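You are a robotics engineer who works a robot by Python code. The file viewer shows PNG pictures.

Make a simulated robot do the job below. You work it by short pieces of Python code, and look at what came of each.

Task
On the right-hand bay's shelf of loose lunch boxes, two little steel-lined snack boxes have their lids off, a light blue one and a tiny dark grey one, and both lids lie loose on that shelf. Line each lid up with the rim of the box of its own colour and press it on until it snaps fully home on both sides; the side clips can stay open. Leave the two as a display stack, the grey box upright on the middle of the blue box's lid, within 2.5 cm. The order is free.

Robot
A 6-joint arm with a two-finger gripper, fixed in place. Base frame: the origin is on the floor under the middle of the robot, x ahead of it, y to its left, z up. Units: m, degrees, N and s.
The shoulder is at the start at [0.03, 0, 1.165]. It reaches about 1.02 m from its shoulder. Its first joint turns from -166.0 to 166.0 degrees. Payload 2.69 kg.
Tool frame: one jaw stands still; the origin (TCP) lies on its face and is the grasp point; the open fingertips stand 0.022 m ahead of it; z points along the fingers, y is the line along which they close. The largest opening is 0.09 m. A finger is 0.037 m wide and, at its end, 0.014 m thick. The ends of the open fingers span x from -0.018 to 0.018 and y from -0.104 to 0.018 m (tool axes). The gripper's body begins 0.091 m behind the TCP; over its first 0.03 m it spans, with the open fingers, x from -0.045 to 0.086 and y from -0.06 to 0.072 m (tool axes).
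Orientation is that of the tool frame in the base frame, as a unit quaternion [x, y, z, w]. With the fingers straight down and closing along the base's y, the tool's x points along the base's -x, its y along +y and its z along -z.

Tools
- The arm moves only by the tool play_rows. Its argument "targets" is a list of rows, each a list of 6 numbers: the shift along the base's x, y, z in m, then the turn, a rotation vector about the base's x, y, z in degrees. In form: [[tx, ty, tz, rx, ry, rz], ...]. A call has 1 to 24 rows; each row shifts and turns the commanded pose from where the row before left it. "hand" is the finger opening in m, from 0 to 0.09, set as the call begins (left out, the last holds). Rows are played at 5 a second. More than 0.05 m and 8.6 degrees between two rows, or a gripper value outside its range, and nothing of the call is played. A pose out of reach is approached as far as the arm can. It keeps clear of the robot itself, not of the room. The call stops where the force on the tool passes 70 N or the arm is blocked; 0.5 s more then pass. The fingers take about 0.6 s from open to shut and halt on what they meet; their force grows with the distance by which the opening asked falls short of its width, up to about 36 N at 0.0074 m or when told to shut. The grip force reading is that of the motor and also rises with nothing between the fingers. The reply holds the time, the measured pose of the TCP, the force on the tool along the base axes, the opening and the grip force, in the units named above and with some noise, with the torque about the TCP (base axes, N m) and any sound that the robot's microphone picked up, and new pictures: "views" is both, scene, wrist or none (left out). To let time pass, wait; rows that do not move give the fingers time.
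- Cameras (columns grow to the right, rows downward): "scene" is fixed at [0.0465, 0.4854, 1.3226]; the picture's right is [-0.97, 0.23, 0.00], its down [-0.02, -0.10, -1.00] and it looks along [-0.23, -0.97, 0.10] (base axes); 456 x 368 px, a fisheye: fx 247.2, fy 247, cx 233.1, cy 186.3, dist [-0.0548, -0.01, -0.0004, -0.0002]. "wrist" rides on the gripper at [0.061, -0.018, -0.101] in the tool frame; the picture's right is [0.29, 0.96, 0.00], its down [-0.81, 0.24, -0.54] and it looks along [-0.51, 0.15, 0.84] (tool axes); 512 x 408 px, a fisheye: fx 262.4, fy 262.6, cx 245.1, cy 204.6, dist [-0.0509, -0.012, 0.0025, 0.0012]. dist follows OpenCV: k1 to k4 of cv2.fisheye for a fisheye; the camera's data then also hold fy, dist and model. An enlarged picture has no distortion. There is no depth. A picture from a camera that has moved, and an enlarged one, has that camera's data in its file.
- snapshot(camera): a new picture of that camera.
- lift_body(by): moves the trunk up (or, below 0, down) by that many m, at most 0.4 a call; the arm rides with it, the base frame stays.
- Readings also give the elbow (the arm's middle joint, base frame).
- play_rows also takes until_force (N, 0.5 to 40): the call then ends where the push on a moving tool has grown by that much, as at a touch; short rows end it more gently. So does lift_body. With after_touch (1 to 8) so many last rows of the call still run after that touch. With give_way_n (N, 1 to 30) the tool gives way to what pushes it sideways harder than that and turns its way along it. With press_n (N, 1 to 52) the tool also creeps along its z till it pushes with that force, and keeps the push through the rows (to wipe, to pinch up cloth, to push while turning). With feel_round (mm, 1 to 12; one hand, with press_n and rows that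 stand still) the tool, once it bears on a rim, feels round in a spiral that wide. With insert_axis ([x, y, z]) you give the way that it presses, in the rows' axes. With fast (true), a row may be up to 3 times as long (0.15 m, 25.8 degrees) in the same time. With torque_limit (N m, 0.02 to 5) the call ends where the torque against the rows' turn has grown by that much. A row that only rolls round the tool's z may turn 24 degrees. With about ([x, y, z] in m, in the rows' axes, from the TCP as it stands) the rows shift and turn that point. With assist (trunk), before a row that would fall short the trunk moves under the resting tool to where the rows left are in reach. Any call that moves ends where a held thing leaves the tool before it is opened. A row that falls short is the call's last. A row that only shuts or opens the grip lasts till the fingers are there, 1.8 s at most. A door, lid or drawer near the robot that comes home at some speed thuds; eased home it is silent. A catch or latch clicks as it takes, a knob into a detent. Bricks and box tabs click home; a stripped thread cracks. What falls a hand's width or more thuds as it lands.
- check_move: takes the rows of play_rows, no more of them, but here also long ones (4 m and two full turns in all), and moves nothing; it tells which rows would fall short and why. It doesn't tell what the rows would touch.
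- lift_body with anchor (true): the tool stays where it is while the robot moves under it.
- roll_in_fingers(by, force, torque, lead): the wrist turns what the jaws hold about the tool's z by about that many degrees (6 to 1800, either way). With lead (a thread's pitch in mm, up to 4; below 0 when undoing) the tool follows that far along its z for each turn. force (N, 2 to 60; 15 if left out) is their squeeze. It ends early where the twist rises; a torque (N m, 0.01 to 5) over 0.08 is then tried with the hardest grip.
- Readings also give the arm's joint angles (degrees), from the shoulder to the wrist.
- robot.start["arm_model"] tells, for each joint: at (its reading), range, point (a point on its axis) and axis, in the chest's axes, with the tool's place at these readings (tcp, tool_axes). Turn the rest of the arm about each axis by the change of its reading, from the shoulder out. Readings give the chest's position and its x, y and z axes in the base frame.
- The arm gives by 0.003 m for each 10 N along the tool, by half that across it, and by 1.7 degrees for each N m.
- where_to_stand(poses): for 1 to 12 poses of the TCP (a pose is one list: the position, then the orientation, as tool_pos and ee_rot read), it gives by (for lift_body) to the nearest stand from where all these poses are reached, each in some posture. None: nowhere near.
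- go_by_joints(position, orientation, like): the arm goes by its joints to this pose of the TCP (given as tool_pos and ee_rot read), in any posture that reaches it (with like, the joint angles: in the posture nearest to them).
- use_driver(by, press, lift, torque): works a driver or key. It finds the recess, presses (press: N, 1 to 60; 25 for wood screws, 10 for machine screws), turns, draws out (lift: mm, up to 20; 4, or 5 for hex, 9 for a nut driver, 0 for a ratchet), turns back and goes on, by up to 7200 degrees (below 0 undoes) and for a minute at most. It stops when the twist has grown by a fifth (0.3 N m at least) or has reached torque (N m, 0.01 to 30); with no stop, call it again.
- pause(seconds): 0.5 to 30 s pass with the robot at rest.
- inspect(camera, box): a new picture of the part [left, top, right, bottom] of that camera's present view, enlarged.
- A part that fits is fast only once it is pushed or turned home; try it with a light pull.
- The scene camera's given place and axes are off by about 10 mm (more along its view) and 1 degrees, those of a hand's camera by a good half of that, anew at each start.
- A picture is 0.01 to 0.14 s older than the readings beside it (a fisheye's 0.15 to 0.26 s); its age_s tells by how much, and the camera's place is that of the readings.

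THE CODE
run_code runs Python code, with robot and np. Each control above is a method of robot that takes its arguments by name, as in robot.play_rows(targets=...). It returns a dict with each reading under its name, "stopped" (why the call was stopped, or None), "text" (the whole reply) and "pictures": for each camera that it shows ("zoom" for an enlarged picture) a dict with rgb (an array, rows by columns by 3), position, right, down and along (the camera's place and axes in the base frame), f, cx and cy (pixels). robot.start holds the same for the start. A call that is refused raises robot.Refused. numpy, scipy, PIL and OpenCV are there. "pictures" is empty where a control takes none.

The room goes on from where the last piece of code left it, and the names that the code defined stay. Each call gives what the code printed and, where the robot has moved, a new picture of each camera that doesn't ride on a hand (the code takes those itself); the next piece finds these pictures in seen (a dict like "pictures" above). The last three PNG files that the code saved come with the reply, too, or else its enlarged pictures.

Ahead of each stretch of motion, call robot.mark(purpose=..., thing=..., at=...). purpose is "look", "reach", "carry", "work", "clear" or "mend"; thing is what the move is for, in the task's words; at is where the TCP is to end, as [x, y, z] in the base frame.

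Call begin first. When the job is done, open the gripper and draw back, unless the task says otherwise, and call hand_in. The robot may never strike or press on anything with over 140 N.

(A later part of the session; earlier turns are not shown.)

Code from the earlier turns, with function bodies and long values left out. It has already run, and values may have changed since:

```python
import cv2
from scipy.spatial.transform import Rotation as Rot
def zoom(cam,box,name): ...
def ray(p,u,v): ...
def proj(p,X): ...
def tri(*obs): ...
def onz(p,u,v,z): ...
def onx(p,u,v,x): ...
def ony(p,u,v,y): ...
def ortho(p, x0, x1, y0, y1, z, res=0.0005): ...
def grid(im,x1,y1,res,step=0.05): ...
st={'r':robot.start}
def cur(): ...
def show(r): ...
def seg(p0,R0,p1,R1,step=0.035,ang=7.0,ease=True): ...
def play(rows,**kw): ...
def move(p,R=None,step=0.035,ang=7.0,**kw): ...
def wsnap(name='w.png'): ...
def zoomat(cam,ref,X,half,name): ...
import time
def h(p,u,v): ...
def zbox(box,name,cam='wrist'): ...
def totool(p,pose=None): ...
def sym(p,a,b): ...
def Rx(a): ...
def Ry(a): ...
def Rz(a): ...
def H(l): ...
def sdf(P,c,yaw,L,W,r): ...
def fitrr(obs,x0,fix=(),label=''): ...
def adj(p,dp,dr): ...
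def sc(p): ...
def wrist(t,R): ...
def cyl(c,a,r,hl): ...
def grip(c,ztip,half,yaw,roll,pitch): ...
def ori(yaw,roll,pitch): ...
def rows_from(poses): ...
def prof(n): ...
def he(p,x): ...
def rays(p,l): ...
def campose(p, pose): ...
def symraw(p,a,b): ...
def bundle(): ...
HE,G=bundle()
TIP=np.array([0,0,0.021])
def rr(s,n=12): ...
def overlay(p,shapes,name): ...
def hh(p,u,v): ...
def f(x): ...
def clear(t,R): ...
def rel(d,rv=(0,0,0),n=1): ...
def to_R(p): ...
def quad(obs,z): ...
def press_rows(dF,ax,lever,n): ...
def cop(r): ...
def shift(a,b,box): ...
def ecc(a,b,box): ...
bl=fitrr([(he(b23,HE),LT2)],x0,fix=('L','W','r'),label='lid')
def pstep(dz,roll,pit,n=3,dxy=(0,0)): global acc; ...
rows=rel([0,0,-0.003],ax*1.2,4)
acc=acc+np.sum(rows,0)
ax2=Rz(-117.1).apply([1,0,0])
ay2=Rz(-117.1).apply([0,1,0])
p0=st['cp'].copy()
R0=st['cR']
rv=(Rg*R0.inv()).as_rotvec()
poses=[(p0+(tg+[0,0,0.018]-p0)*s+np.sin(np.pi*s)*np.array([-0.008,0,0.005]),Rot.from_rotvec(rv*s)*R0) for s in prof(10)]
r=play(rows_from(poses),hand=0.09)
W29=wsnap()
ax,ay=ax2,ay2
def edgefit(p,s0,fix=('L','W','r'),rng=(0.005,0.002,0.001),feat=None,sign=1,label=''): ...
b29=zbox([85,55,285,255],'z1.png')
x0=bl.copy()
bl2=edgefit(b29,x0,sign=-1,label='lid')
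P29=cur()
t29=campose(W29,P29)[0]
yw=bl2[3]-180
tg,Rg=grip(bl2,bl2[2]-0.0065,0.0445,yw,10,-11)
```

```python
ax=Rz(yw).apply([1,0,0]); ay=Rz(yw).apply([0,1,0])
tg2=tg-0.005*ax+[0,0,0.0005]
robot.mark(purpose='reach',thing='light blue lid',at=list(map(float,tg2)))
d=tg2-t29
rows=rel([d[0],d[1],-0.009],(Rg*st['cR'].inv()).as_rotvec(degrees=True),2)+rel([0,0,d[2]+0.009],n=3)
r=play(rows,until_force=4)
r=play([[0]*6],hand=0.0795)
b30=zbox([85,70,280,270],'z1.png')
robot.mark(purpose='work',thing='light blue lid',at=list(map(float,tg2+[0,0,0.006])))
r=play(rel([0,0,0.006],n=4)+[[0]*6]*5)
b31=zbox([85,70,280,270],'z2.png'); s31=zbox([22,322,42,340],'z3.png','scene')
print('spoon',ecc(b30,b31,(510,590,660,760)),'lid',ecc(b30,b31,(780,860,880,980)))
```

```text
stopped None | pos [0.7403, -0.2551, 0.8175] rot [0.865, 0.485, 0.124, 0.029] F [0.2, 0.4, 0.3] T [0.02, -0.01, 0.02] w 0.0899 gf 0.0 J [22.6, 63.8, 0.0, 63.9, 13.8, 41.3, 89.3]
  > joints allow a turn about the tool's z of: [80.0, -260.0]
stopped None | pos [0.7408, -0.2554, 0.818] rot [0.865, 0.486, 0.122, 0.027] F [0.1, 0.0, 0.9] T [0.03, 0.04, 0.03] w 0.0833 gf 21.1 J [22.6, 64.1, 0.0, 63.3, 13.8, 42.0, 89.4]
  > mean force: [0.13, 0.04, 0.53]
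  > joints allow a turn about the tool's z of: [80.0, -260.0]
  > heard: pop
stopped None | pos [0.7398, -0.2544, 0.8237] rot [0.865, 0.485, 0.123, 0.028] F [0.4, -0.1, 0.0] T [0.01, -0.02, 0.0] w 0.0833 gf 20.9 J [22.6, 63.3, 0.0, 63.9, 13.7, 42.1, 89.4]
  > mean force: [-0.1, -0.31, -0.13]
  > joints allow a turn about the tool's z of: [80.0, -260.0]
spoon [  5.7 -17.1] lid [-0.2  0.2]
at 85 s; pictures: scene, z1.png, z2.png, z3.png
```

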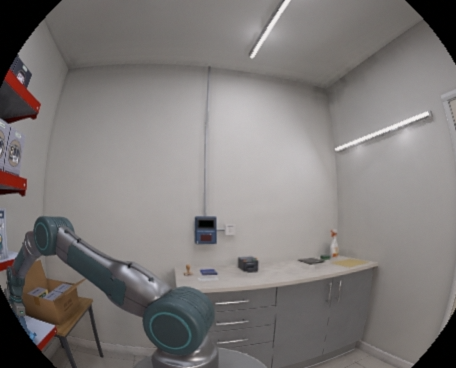

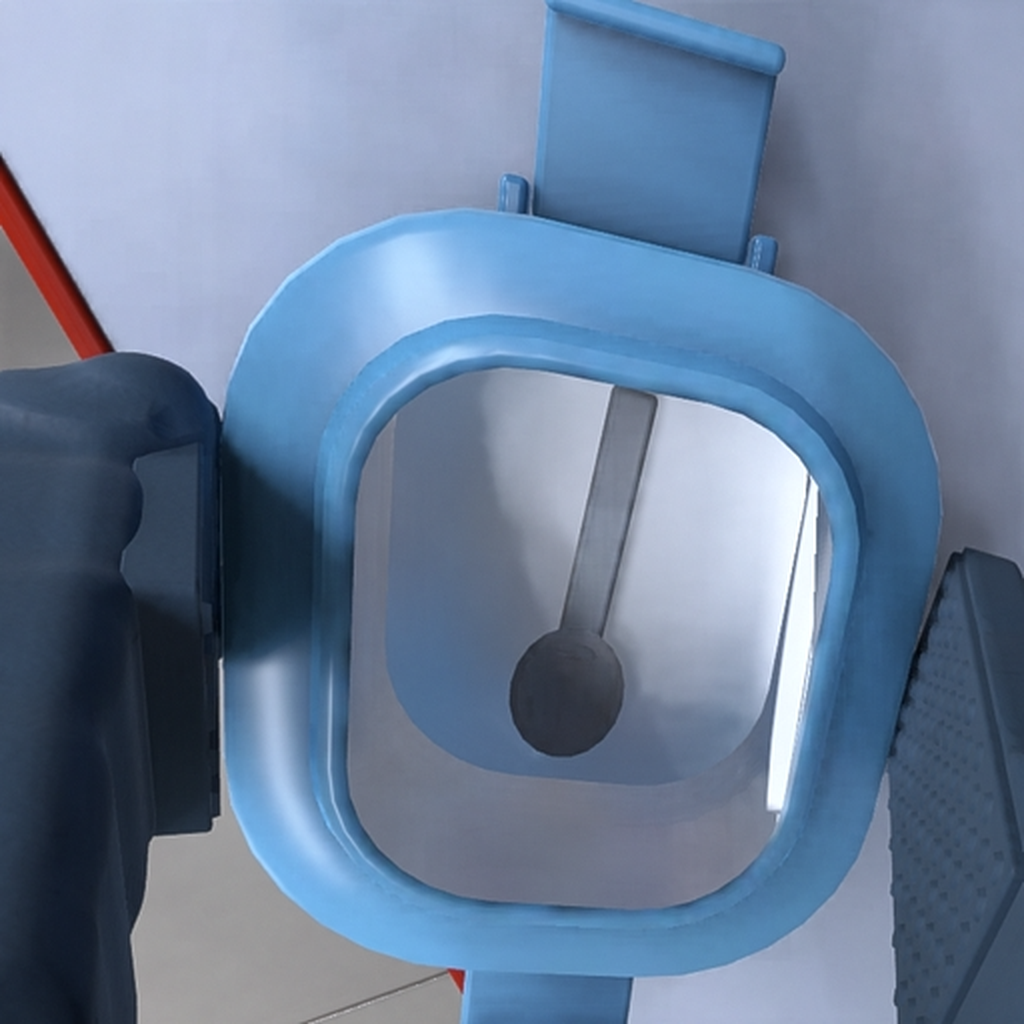

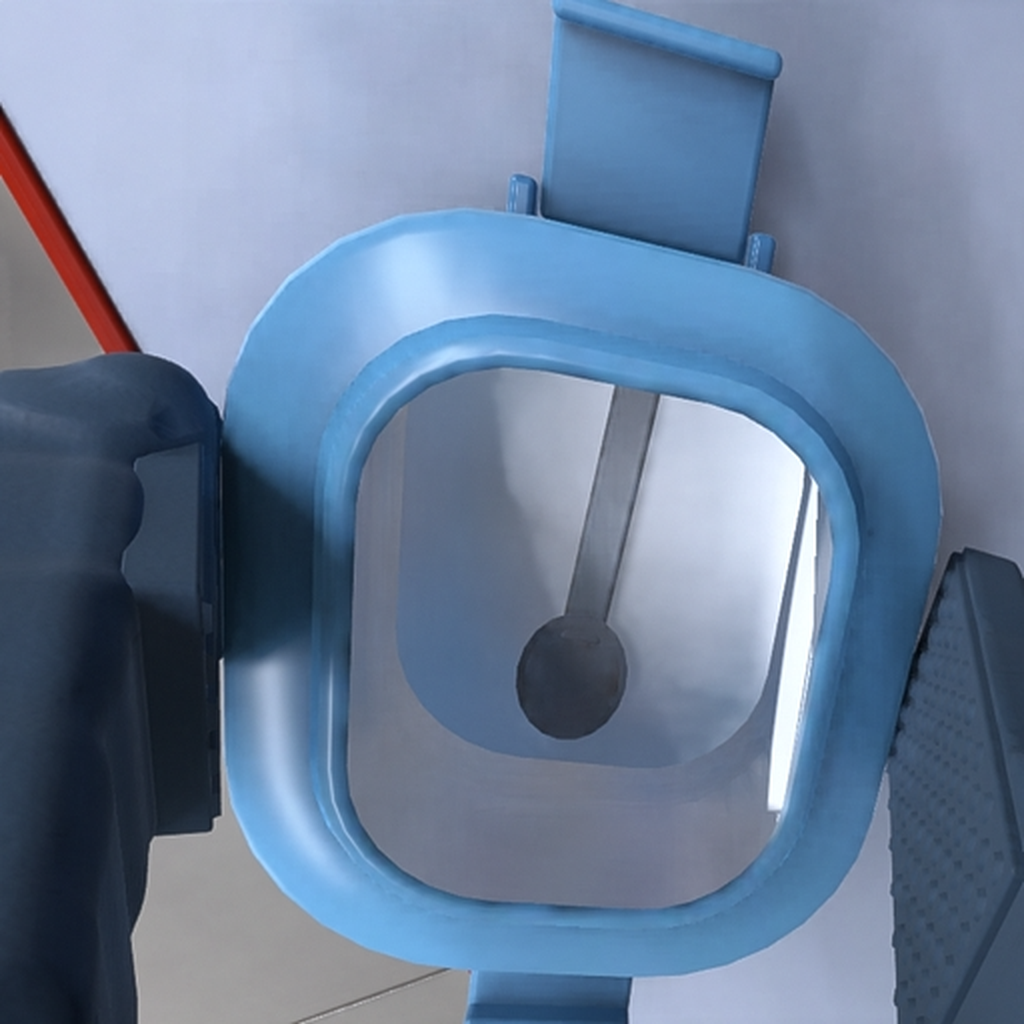

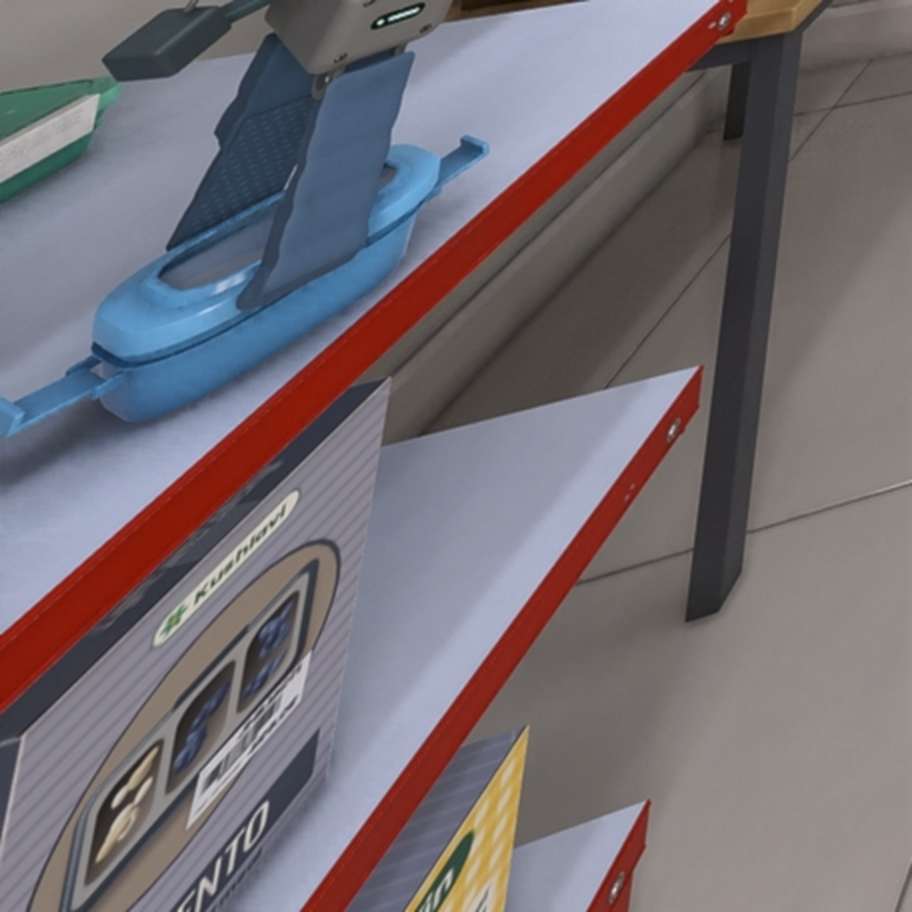

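```python
robot.mark(purpose='mend',thing='light blue lid',at=[0.7408,-0.2554,0.817])
print(clear(cur()[0]+[0,0,0.02],cur()[1]))
r=play(rel([0,0,0.020],n=3)+[[0]*6]+rel([0,0,-0.013],n=2)+[[0]*6])
t1=cur()[0]; d=np.array([0.7406,-0.2554,0])-t1; d[2]=0; print(d)
robot.mark(purpose='work',thing='light blue lid',at=[0.7408,-0.2554,0.817])
r=play(rel(np.r_[d[:2]*0.7,-0.003])+[[0,0,-0.003,0,0,0]]*2+[[0,0,-0.0015,0,0,0]]*8,until_force=4)
time.sleep(0.3)
b32=zbox([85,70,280,270],'z1.png'); s32=zbox([20,322,42,342],'z2.png','scene')
print('spoon',ecc(b30,b32,(500,620,640,760)),'pin',ecc(b30,b32,(490,165,540,205)),'lid',ecc(b30,b32,(780,860,880,980)))
```

```text
(0.0133, 0.707)
stopped None | pos [0.7392, -0.2544, 0.83] rot [0.865, 0.485, 0.124, 0.029] F [0.1, -0.3, -0.5] T [-0.03, -0.04, -0.05] w 0.0833 gf 21.2 J [22.6, 62.5, 0.0, 64.3, 13.7, 42.3, 89.6]
  > joints allow a turn about the tool's z of: [80.0, -260.0]
[ 0.0014 -0.001   0.    ]
stopped stopped in row 4: the force on the tool changed by as much as was asked; the commanded pose now lies on the row's line, as far along as the tool got | pos [0.7412, -0.2554, 0.8238] rot [0.865, 0.485, 0.123, 0.025] F [0.6, 0.4, 0.6] T [0.0, 0.02, -0.02] w 0.0833 gf 21.2 J [22.6, 63.5, 0.0, 63.1, 13.7, 42.9, 89.5]
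  > joints allow a turn about the tool's z of: [80.0, -260.0]
  > stopped in row 4: the force on the tool changed by as much as was asked; the commanded pose now lies on the row's line, as far along as the tool got
spoon [ -3.1 -19.3] pin [-3.5  2.5] lid [-0.6  0.5]
at 88 s; pictures: scene, z1.png, z2.png
```

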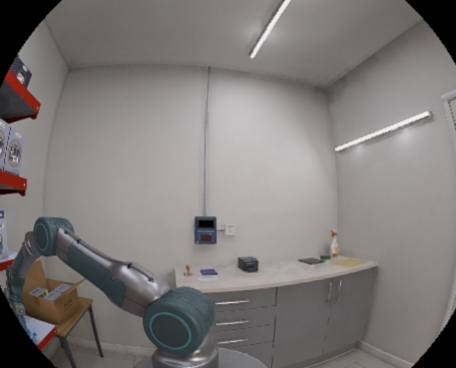

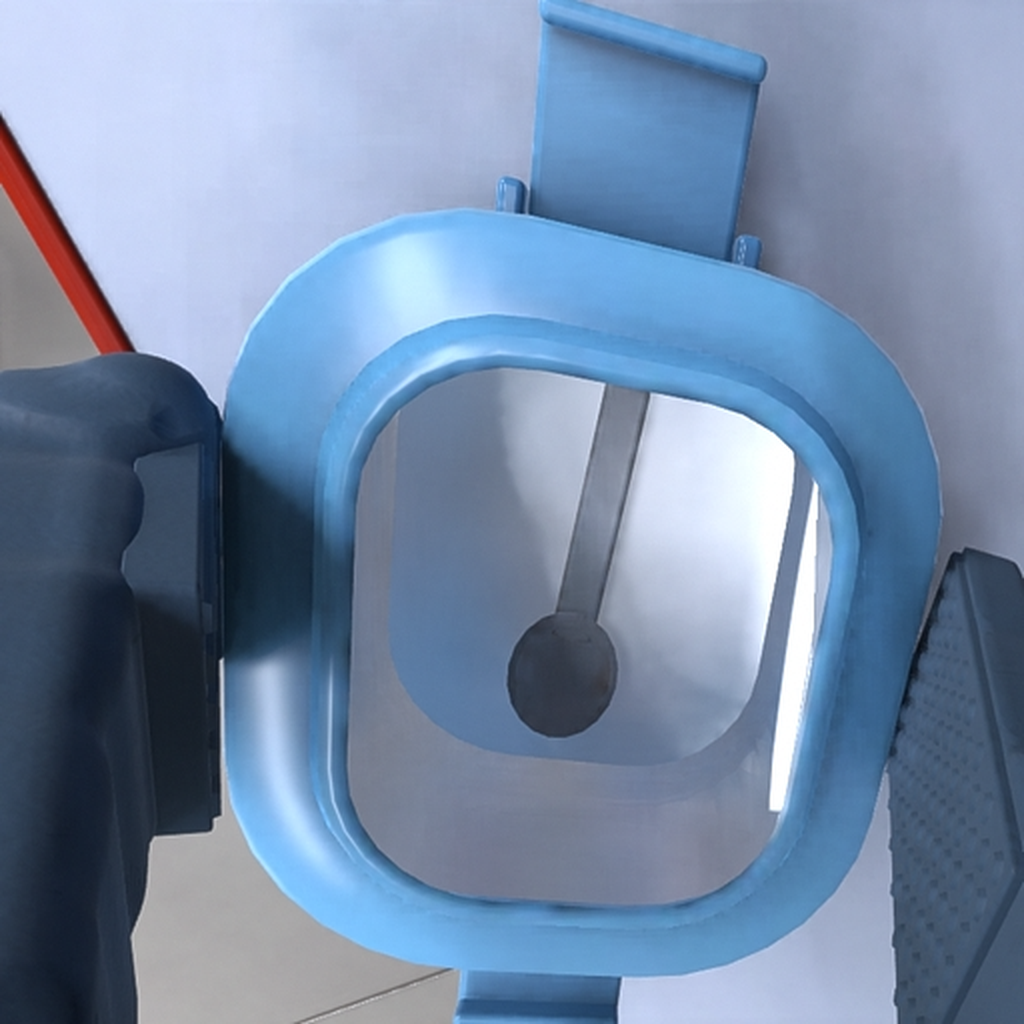

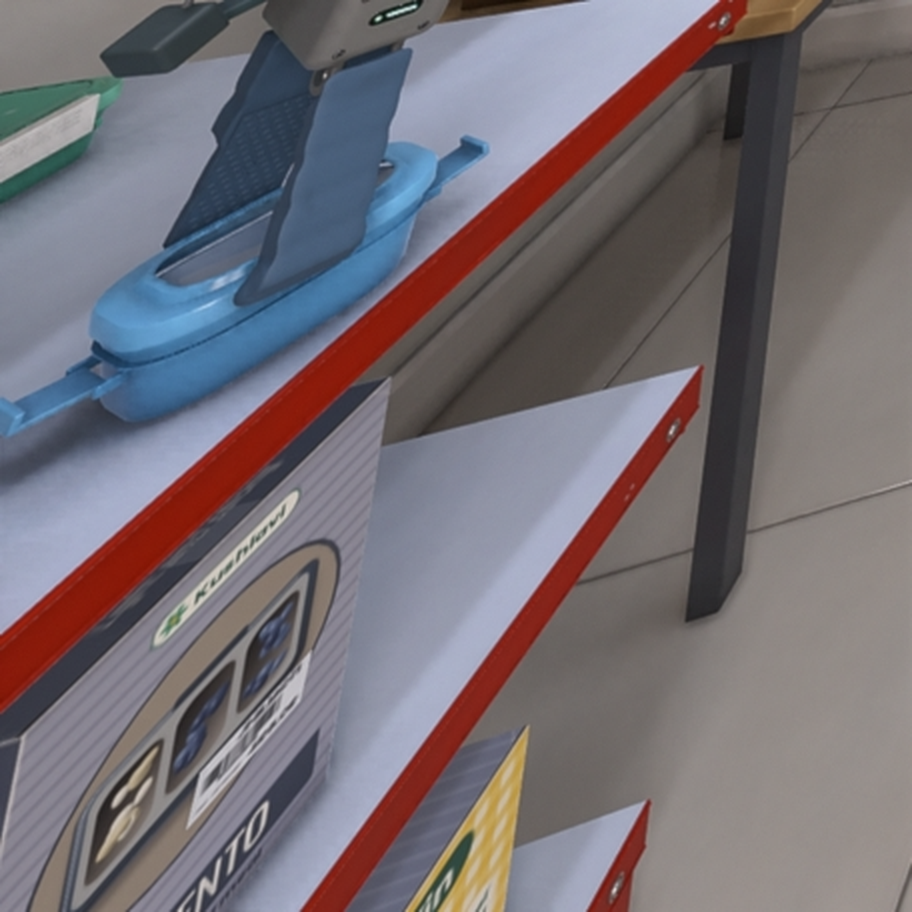

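```python
r=play(rel(-0.0012*ay+[0,0,0.0003])+[[0]*6]+[[0,0,-0.0015,0,0,0]]*8,until_force=5)
time.sleep(0.3)
b33=zbox([85,70,280,270],'z1.png'); s33=zbox([20,322,42,342],'z2.png','scene')
print('spoon',ecc(b30,b33,(500,620,640,760)),'pin',ecc(b30,b33,(490,165,540,205)),'lid',ecc(b30,b33,(780,860,880,980)))
```

```text
stopped stopped in row 10: the force on the tool changed by as much as was asked; the commanded pose now lies on the row's line, as far along as the tool got | pos [0.7396, -0.2552, 0.8168] rot [0.865, 0.485, 0.124, 0.026] F [0.7, 0.4, 2.1] T [0.01, -0.01, -0.04] w 0.0833 gf 20.9 J [22.7, 64.0, 0.0, 63.4, 14.0, 42.0, 89.1]
  > joints allow a turn about the tool's z of: [80.0, -260.0]
  > heard: snap
  > stopped in row 10: the force on the tool changed by as much as was asked; the commanded pose now lies on the row's line, as far along as the tool got
spoon [ 0.9 -0.4] pin [2.8 0.2] lid [0.1 0.3]
at 91 s; pictures: scene, z1.png, z2.png
```

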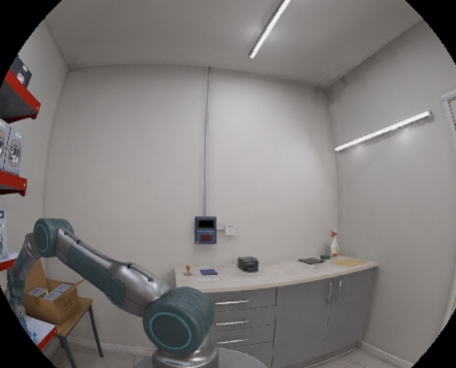

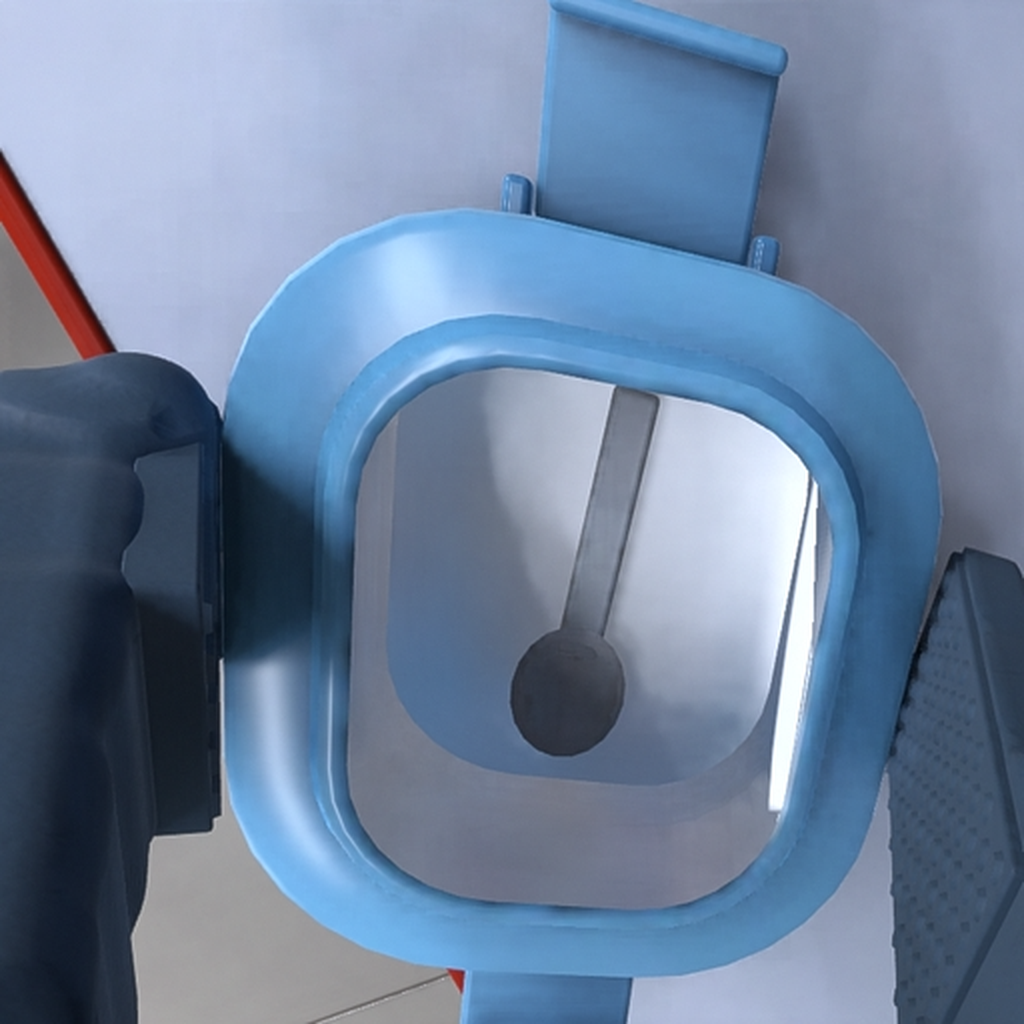

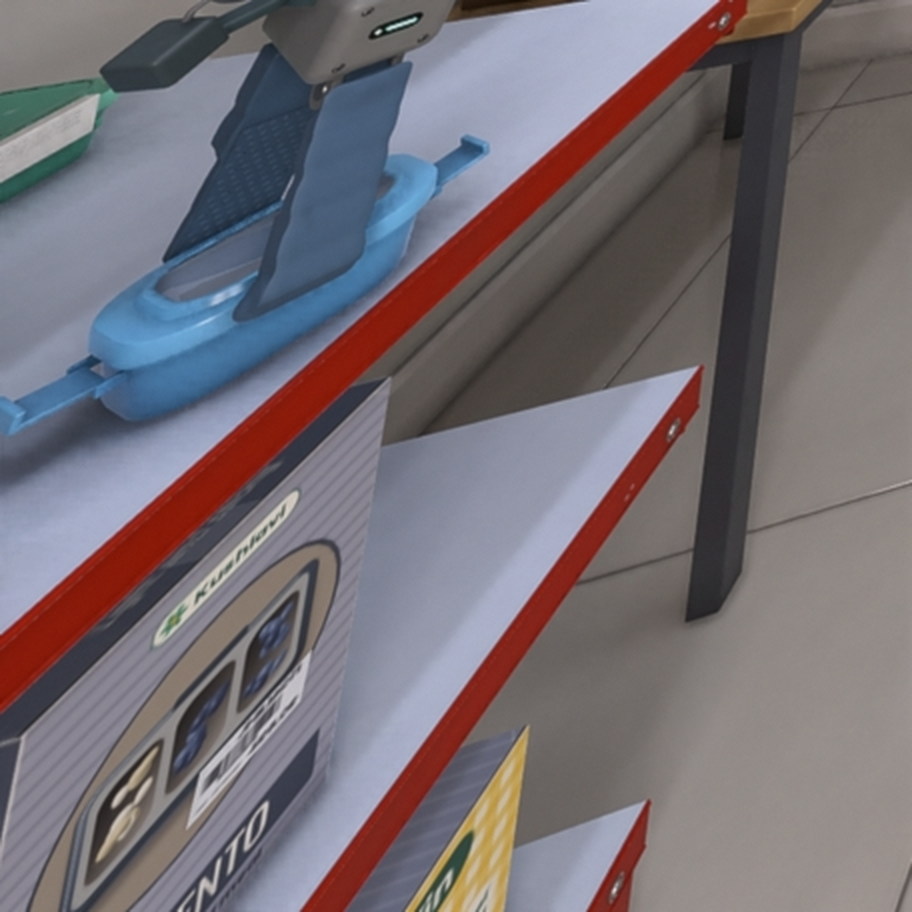

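```python
r=play(rel([0,0,-0.008],ax*0.5,3)); cop(r)
r=play(rel([0,0,-0.008],ax*0.5,3)+[[0]*6]*3,hand=0.075); cop(r)
dz=0.016-(0.8168-r['tool_pos'][2])-0.003
r=play(rel([0,0,dz],-ax*0.8,4)+[[0]*6]*2); cop(r)
robot.mark(purpose='clear',thing='light blue lid',at=[0.742,-0.256,0.845])
r=play([[0]*6],hand=0.09)
b34=zbox([85,70,280,270],'z1.png'); s34=zbox([20,322,42,342],'z2.png','scene')
```

```text
stopped None | pos [0.7395, -0.2555, 0.8167] rot [0.866, 0.485, 0.123, 0.025] F [-0.8, 1.0, 17.4] T [0.16, 0.48, -0.07] w 0.0833 gf 21.2 J [22.7, 64.4, 0.0, 62.7, 14.0, 42.4, 89.3]
  > joints allow a turn about the tool's z of: [80.0, -260.0]
   CoP along ax 0.0065 ay -0.0273
stopped None | pos [0.7397, -0.2548, 0.817] rot [0.865, 0.486, 0.121, 0.025] F [-3.3, 1.1, 32.7] T [0.46, 1.01, 0.11] w 0.0833 gf 35.4 J [22.6, 65.1, 0.0, 61.5, 13.4, 43.3, 89.8]
  > mean force: [-2.65, 1.11, 32.98]
  > joints allow a turn about the tool's z of: [80.0, -260.0]
   CoP along ax 0.0034 ay -0.0321
stopped None | pos [0.7396, -0.2547, 0.8173] rot [0.865, 0.485, 0.123, 0.026] F [-0.6, -1.9, 7.4] T [0.07, 0.52, 0.1] w 0.0833 gf 35.3 J [22.7, 64.1, 0.0, 63.1, 13.8, 42.2, 89.4]
  > mean force: [1.73, -0.97, 7.85]
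  > joints allow a turn about the tool's z of: [80.0, -260.0]
   CoP along ax 0.0261 ay -0.0656
stopped None | pos [0.7393, -0.2544, 0.8175] rot [0.865, 0.486, 0.122, 0.026] F [0.2, -0.6, 0.2] T [-0.01, 0.01, -0.01] w 0.0899 gf 0.0 J [22.7, 64.0, 0.0, 63.3, 13.8, 42.3, 89.3]
  > mean force: [0.08, -0.14, -0.02]
  > joints allow a turn about the tool's z of: [80.0, -260.0]
  > heard: pop
at 96 s; pictures: scene, z1.png, z2.png
```

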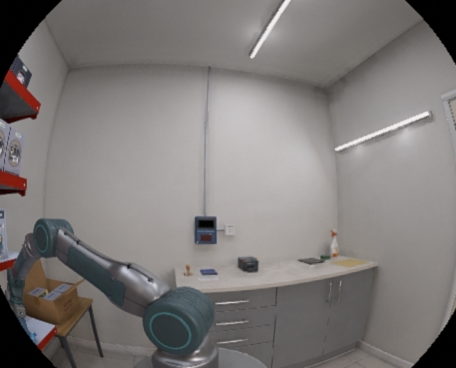

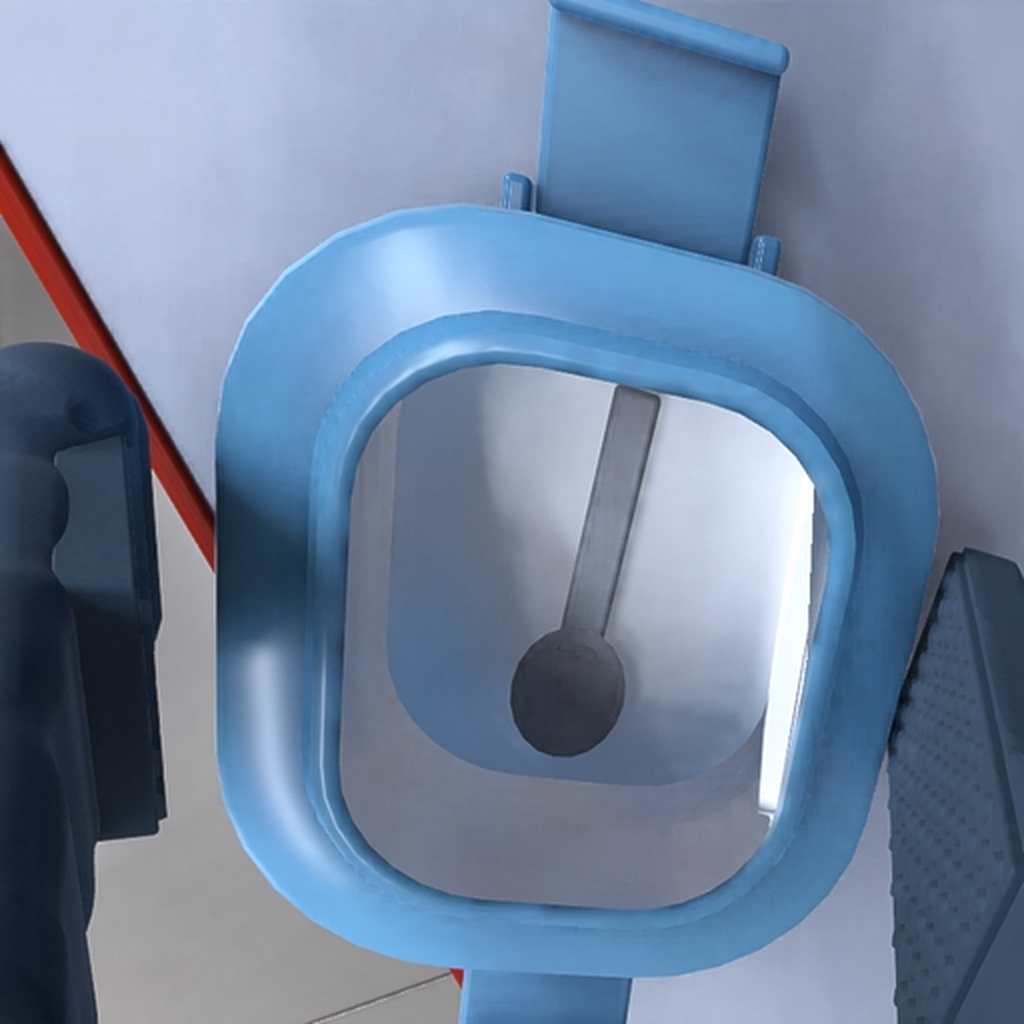

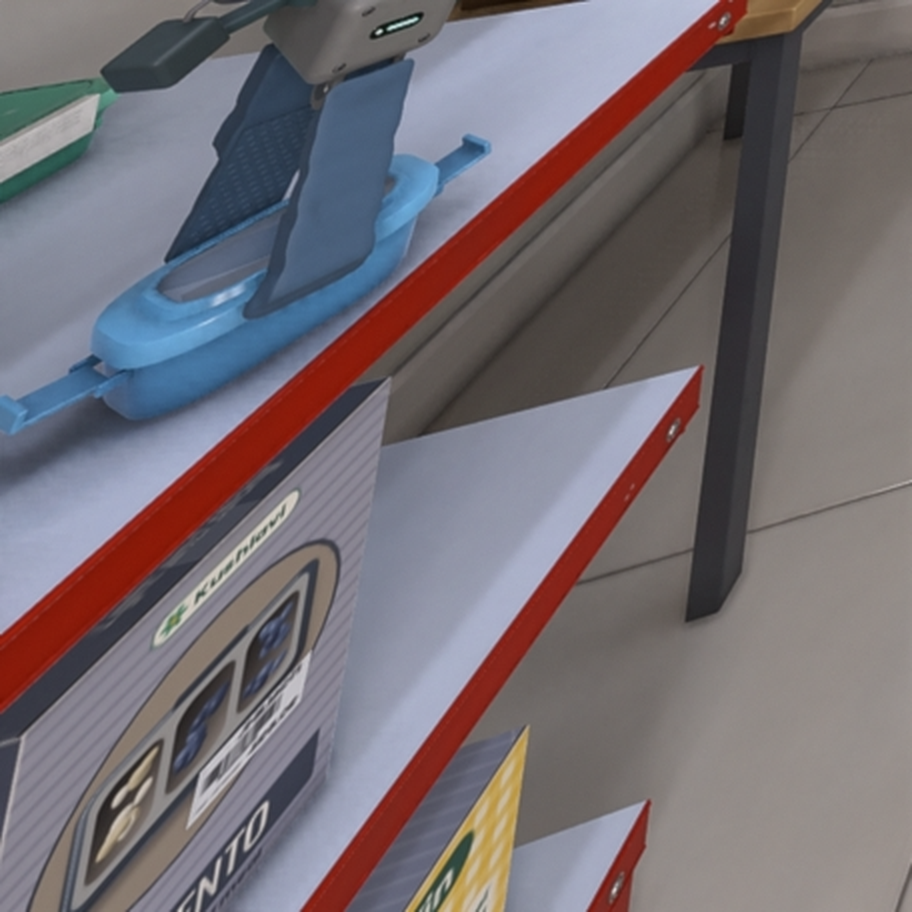

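```python
bl3=edgefit(b34,bl2,sign=-1,label='lid',rng=(0.003,0.0015,0.001))
P34=cur(); t34=campose(b34,P34)[0]
st['cp'],st['cR']=cur(); p0=st['cp'].copy(); R0=st['cR']
tip=np.r_[bl3[:2],bl3[2]+0.004+0.003]-0.012*ax
tq=tip-R0.apply(TIP)-(t34-p0); print(tq)
robot.mark(purpose='work',thing='light blue lid',at=list(map(float,tq)))
p1=p0+0.003*ay
poses=[(p1,R0),(p1+[0,0,0.010],R0),(p1+[0,0,0.020],R0),(p1+[0,0,0.025]-0.008*ay,R0),((p1+tq)/2*[1,1,0]+[0,0,p1[2]+0.026],R0),(tq+[0,0,0.010]+0.005*ay,R0),(tq+[0,0,0.006],R0)]
print([clear(*q)[0] for q in poses])
r=play(rows_from(poses))
r=play([[0,0,-0.002,0,0,0]]*8,until_force=3); cop(r)
b35=zbox([150,70,400,320],'z1.png')
acc=np.zeros(6)
r=pstep(-0.007,0,0,3,(-0.0007,0))
r=pstep(-0.009,0,0,3,(-0.0008,0))
b36=zbox([150,70,400,320],'z3.png'); s36=zbox([20,322,42,342],'z2.png','scene')
```

```text
lid {'x': 0.7032, 'y': -0.237, 'z': 0.804, 'yaw': 61.1743, 'L': 0.0964, 'W': 0.0822, 'r': 0.0298} rms mm 1.06
lid {'x': 0.703, 'y': -0.2372, 'z': 0.8043, 'yaw': 61.1626, 'L': 0.0964, 'W': 0.0822, 'r': 0.0298} rms mm 0.33
lid {'x': 0.703, 'y': -0.2372, 'z': 0.8043, 'yaw': 61.1088, 'L': 0.0964, 'W': 0.0822, 'r': 0.0298} rms mm 0.33
[ 0.70320861 -0.22639741  0.8313559 ]
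[0.012, 0.0104, 0.0103, 0.0172, 0.0295, 0.0443, 0.0485]
stopped None | pos [0.704, -0.2275, 0.8342] rot [0.865, 0.484, 0.126, 0.029] F [-0.1, -0.5, -0.5] T [-0.02, -0.04, 0.0] w 0.0899 gf 0.0 J [21.7, 56.3, 0.0, 77.3, 16.0, 35.4, 87.6]
  > joints allow a turn about the tool's z of: [80.0, -260.0]
  > heard: snap
stopped stopped in row 2: the force on the tool changed by as much as was asked; the commanded pose now lies on the row's line, as far along as the tool got | pos [0.7034, -0.2271, 0.8338] rot [0.865, 0.485, 0.126, 0.028] F [-0.7, 0.1, 0.4] T [0.0, -0.01, -0.01] w 0.0899 gf 0.1 J [21.6, 56.4, 0.0, 77.2, 15.9, 35.5, 87.8]
  > joints allow a turn about the tool's z of: [80.0, -260.0]
  > stopped in row 2: the force on the tool changed by as much as was asked; the commanded pose now lies on the row's line, as far along as the tool got
   CoP along ax -0.0235 ay 0.0477
stopped None | pos [0.7033, -0.2262, 0.8328] rot [0.865, 0.485, 0.127, 0.031] F [2.8, 2.7, 12.6] T [-0.09, -0.03, 0.02] w 0.0899 gf 0.0 J [21.7, 56.4, 0.0, 77.5, 16.1, 34.8, 87.4]
  > mean force: [2.18, 2.65, 11.75]
  > joints allow a turn about the tool's z of: [80.0, -260.0]
   CoP along ax 0.0099 ay 0.0054
stopped None | pos [0.7033, -0.2262, 0.8324] rot [0.865, 0.484, 0.127, 0.036] F [-2.3, 2.8, 30.2] T [-0.24, 0.1, 0.01] w 0.0899 gf 0.2 J [21.5, 56.8, 0.0, 77.1, 15.5, 34.6, 88.0]
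  > mean force: [-1.49, 3.75, 30.51]
  > joints allow a turn about the tool's z of: [80.0, -260.0]
   CoP along ax 0.0097 ay 0.0028
at 101 s; pictures: scene, z1.png, z3.png, z2.png
```

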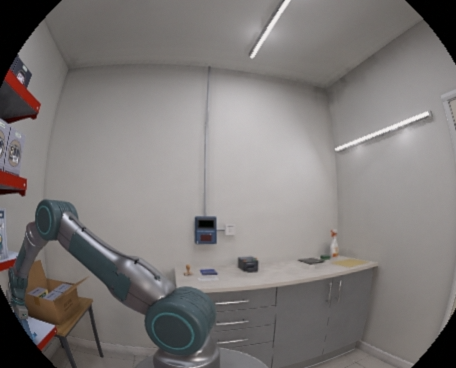

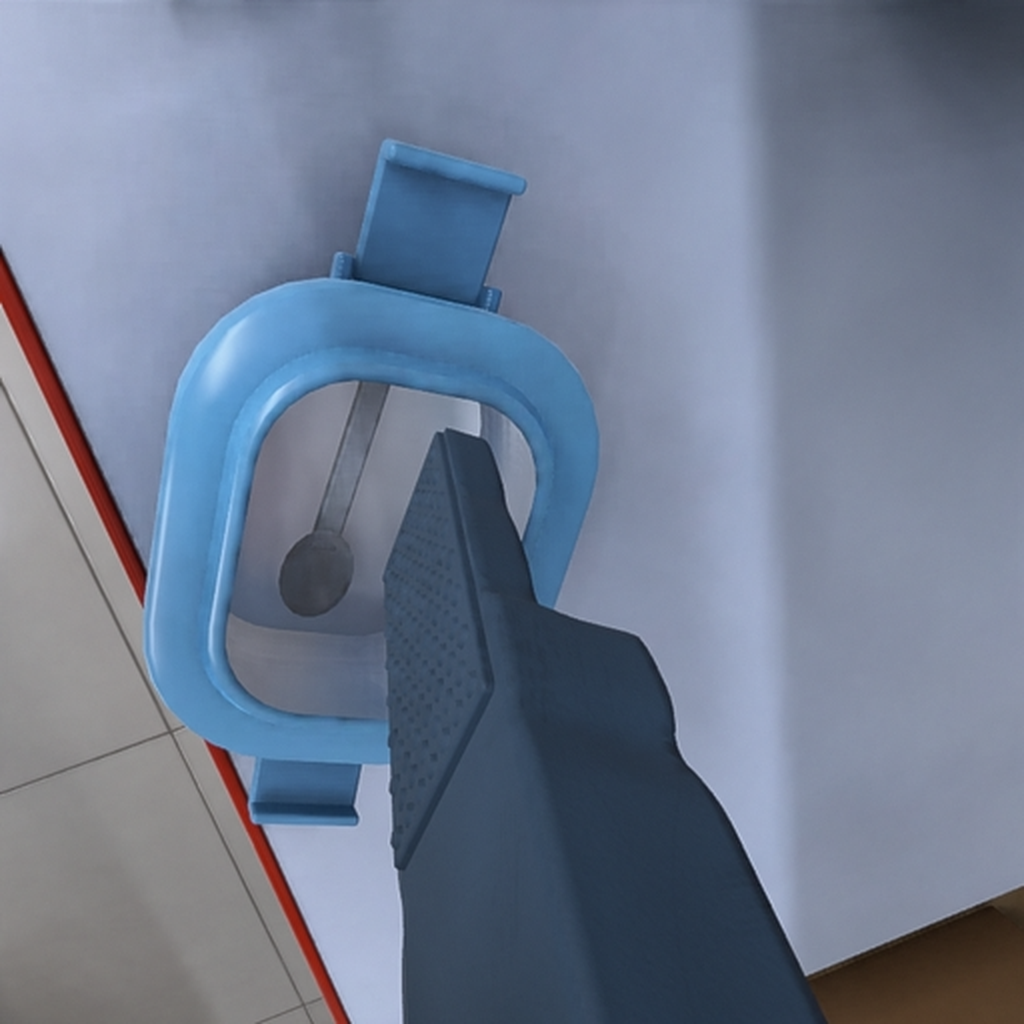

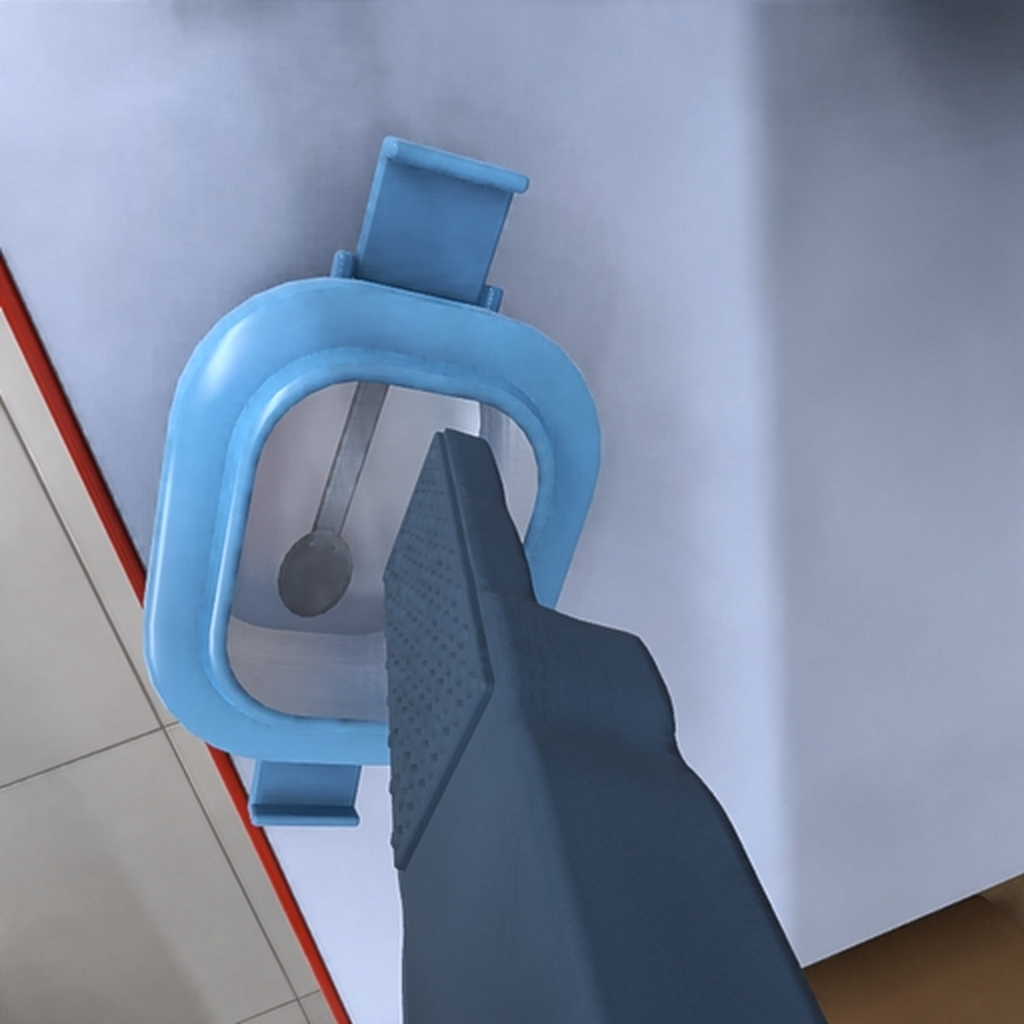

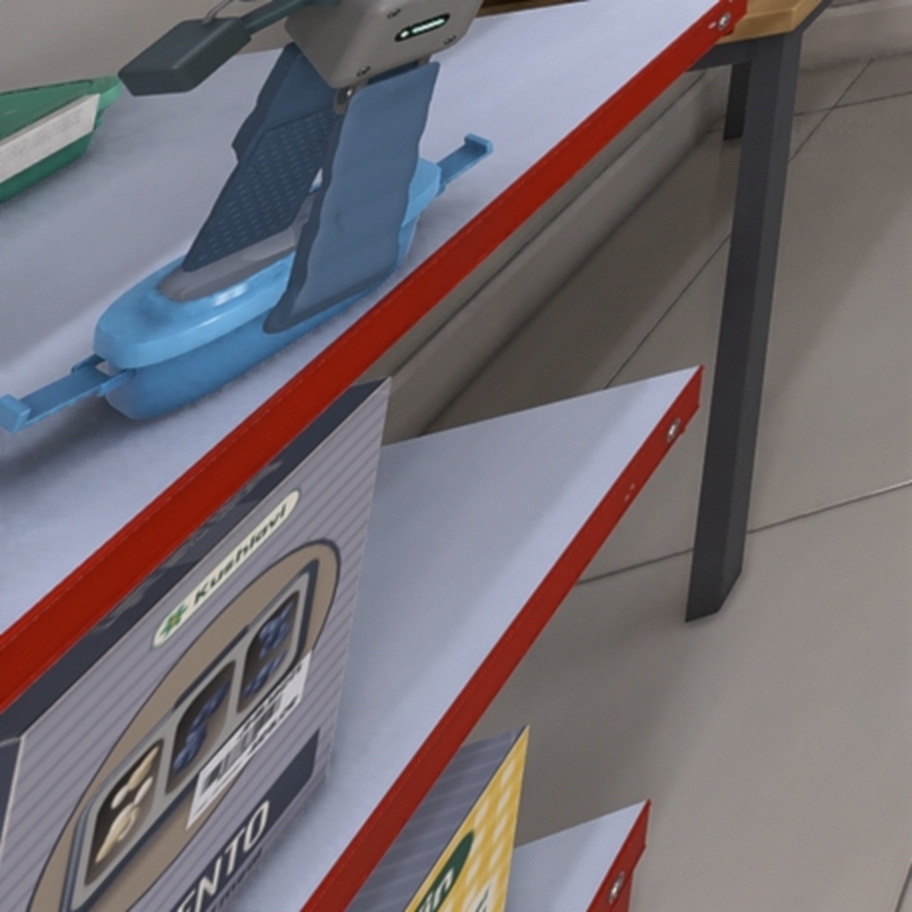

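```python
tg,Rg=grip(G['grim'],0.774,0.037,G['grim'][3]-180,12,0); print(tg,clear(tg,Rg))
robot.mark(purpose='reach',thing='dark grey box',at=list(map(float,tg)))
p0,R0=np.array([0.7034,-0.2271,0.8338]),Rot.from_quat([0.865,0.485,0.126,0.028])
st['cp']=p0+acc[:3]; st['cR']=R0
p1=p0+[0,0,0.014]; pre=tg+[-0.012,0,0.045]; rv=(Rg*R0.inv()).as_rotvec()
poses=[(p0+acc[:3]*0.6,R0),(p0+acc[:3]*0.2,R0),(p0+[0,0,0.004],R0),(p1,R0)]+[(p1+(pre-p1)*s+np.sin(np.pi*s)*np.array([0,0,0.012]),Rot.from_rotvec(rv*s)*R0) for s in prof(8)]
print([clear(*q)[0] for q in poses])
r=play(rows_from(poses),hand=0.08)
time.sleep(0.4)
W37=wsnap(); P37=cur(); overlay(W37,[G['grim'],G['gwin']],'w.png')
g37=zoomat('wrist',he(W37,HE),G['grim'][:3],85,'z1.png')
s37=zbox([20,322,42,342],'z2.png','scene')
```

```text
[ 0.74498502 -0.07238171  0.7945411 ] (0.0235, 0.674)
[0.0514, 0.0505, 0.0502, 0.0503, 0.0478, 0.043, 0.0379, 0.0326, 0.028, 0.0242, 0.023, 0.023]
stopped None | pos [0.7335, -0.0726, 0.8388] rot [0.703, 0.704, 0.073, 0.075] F [-0.5, 0.2, -0.3] T [0.02, 0.01, -0.02] w 0.0799 gf 0.1 J [6.3, 55.0, 0.0, 78.5, 2.2, 34.3, 82.0]
  > joints allow a turn about the tool's z of: [90.0, -250.0]
at 104 s; pictures: scene, w.png, z1.png, z2.png
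```

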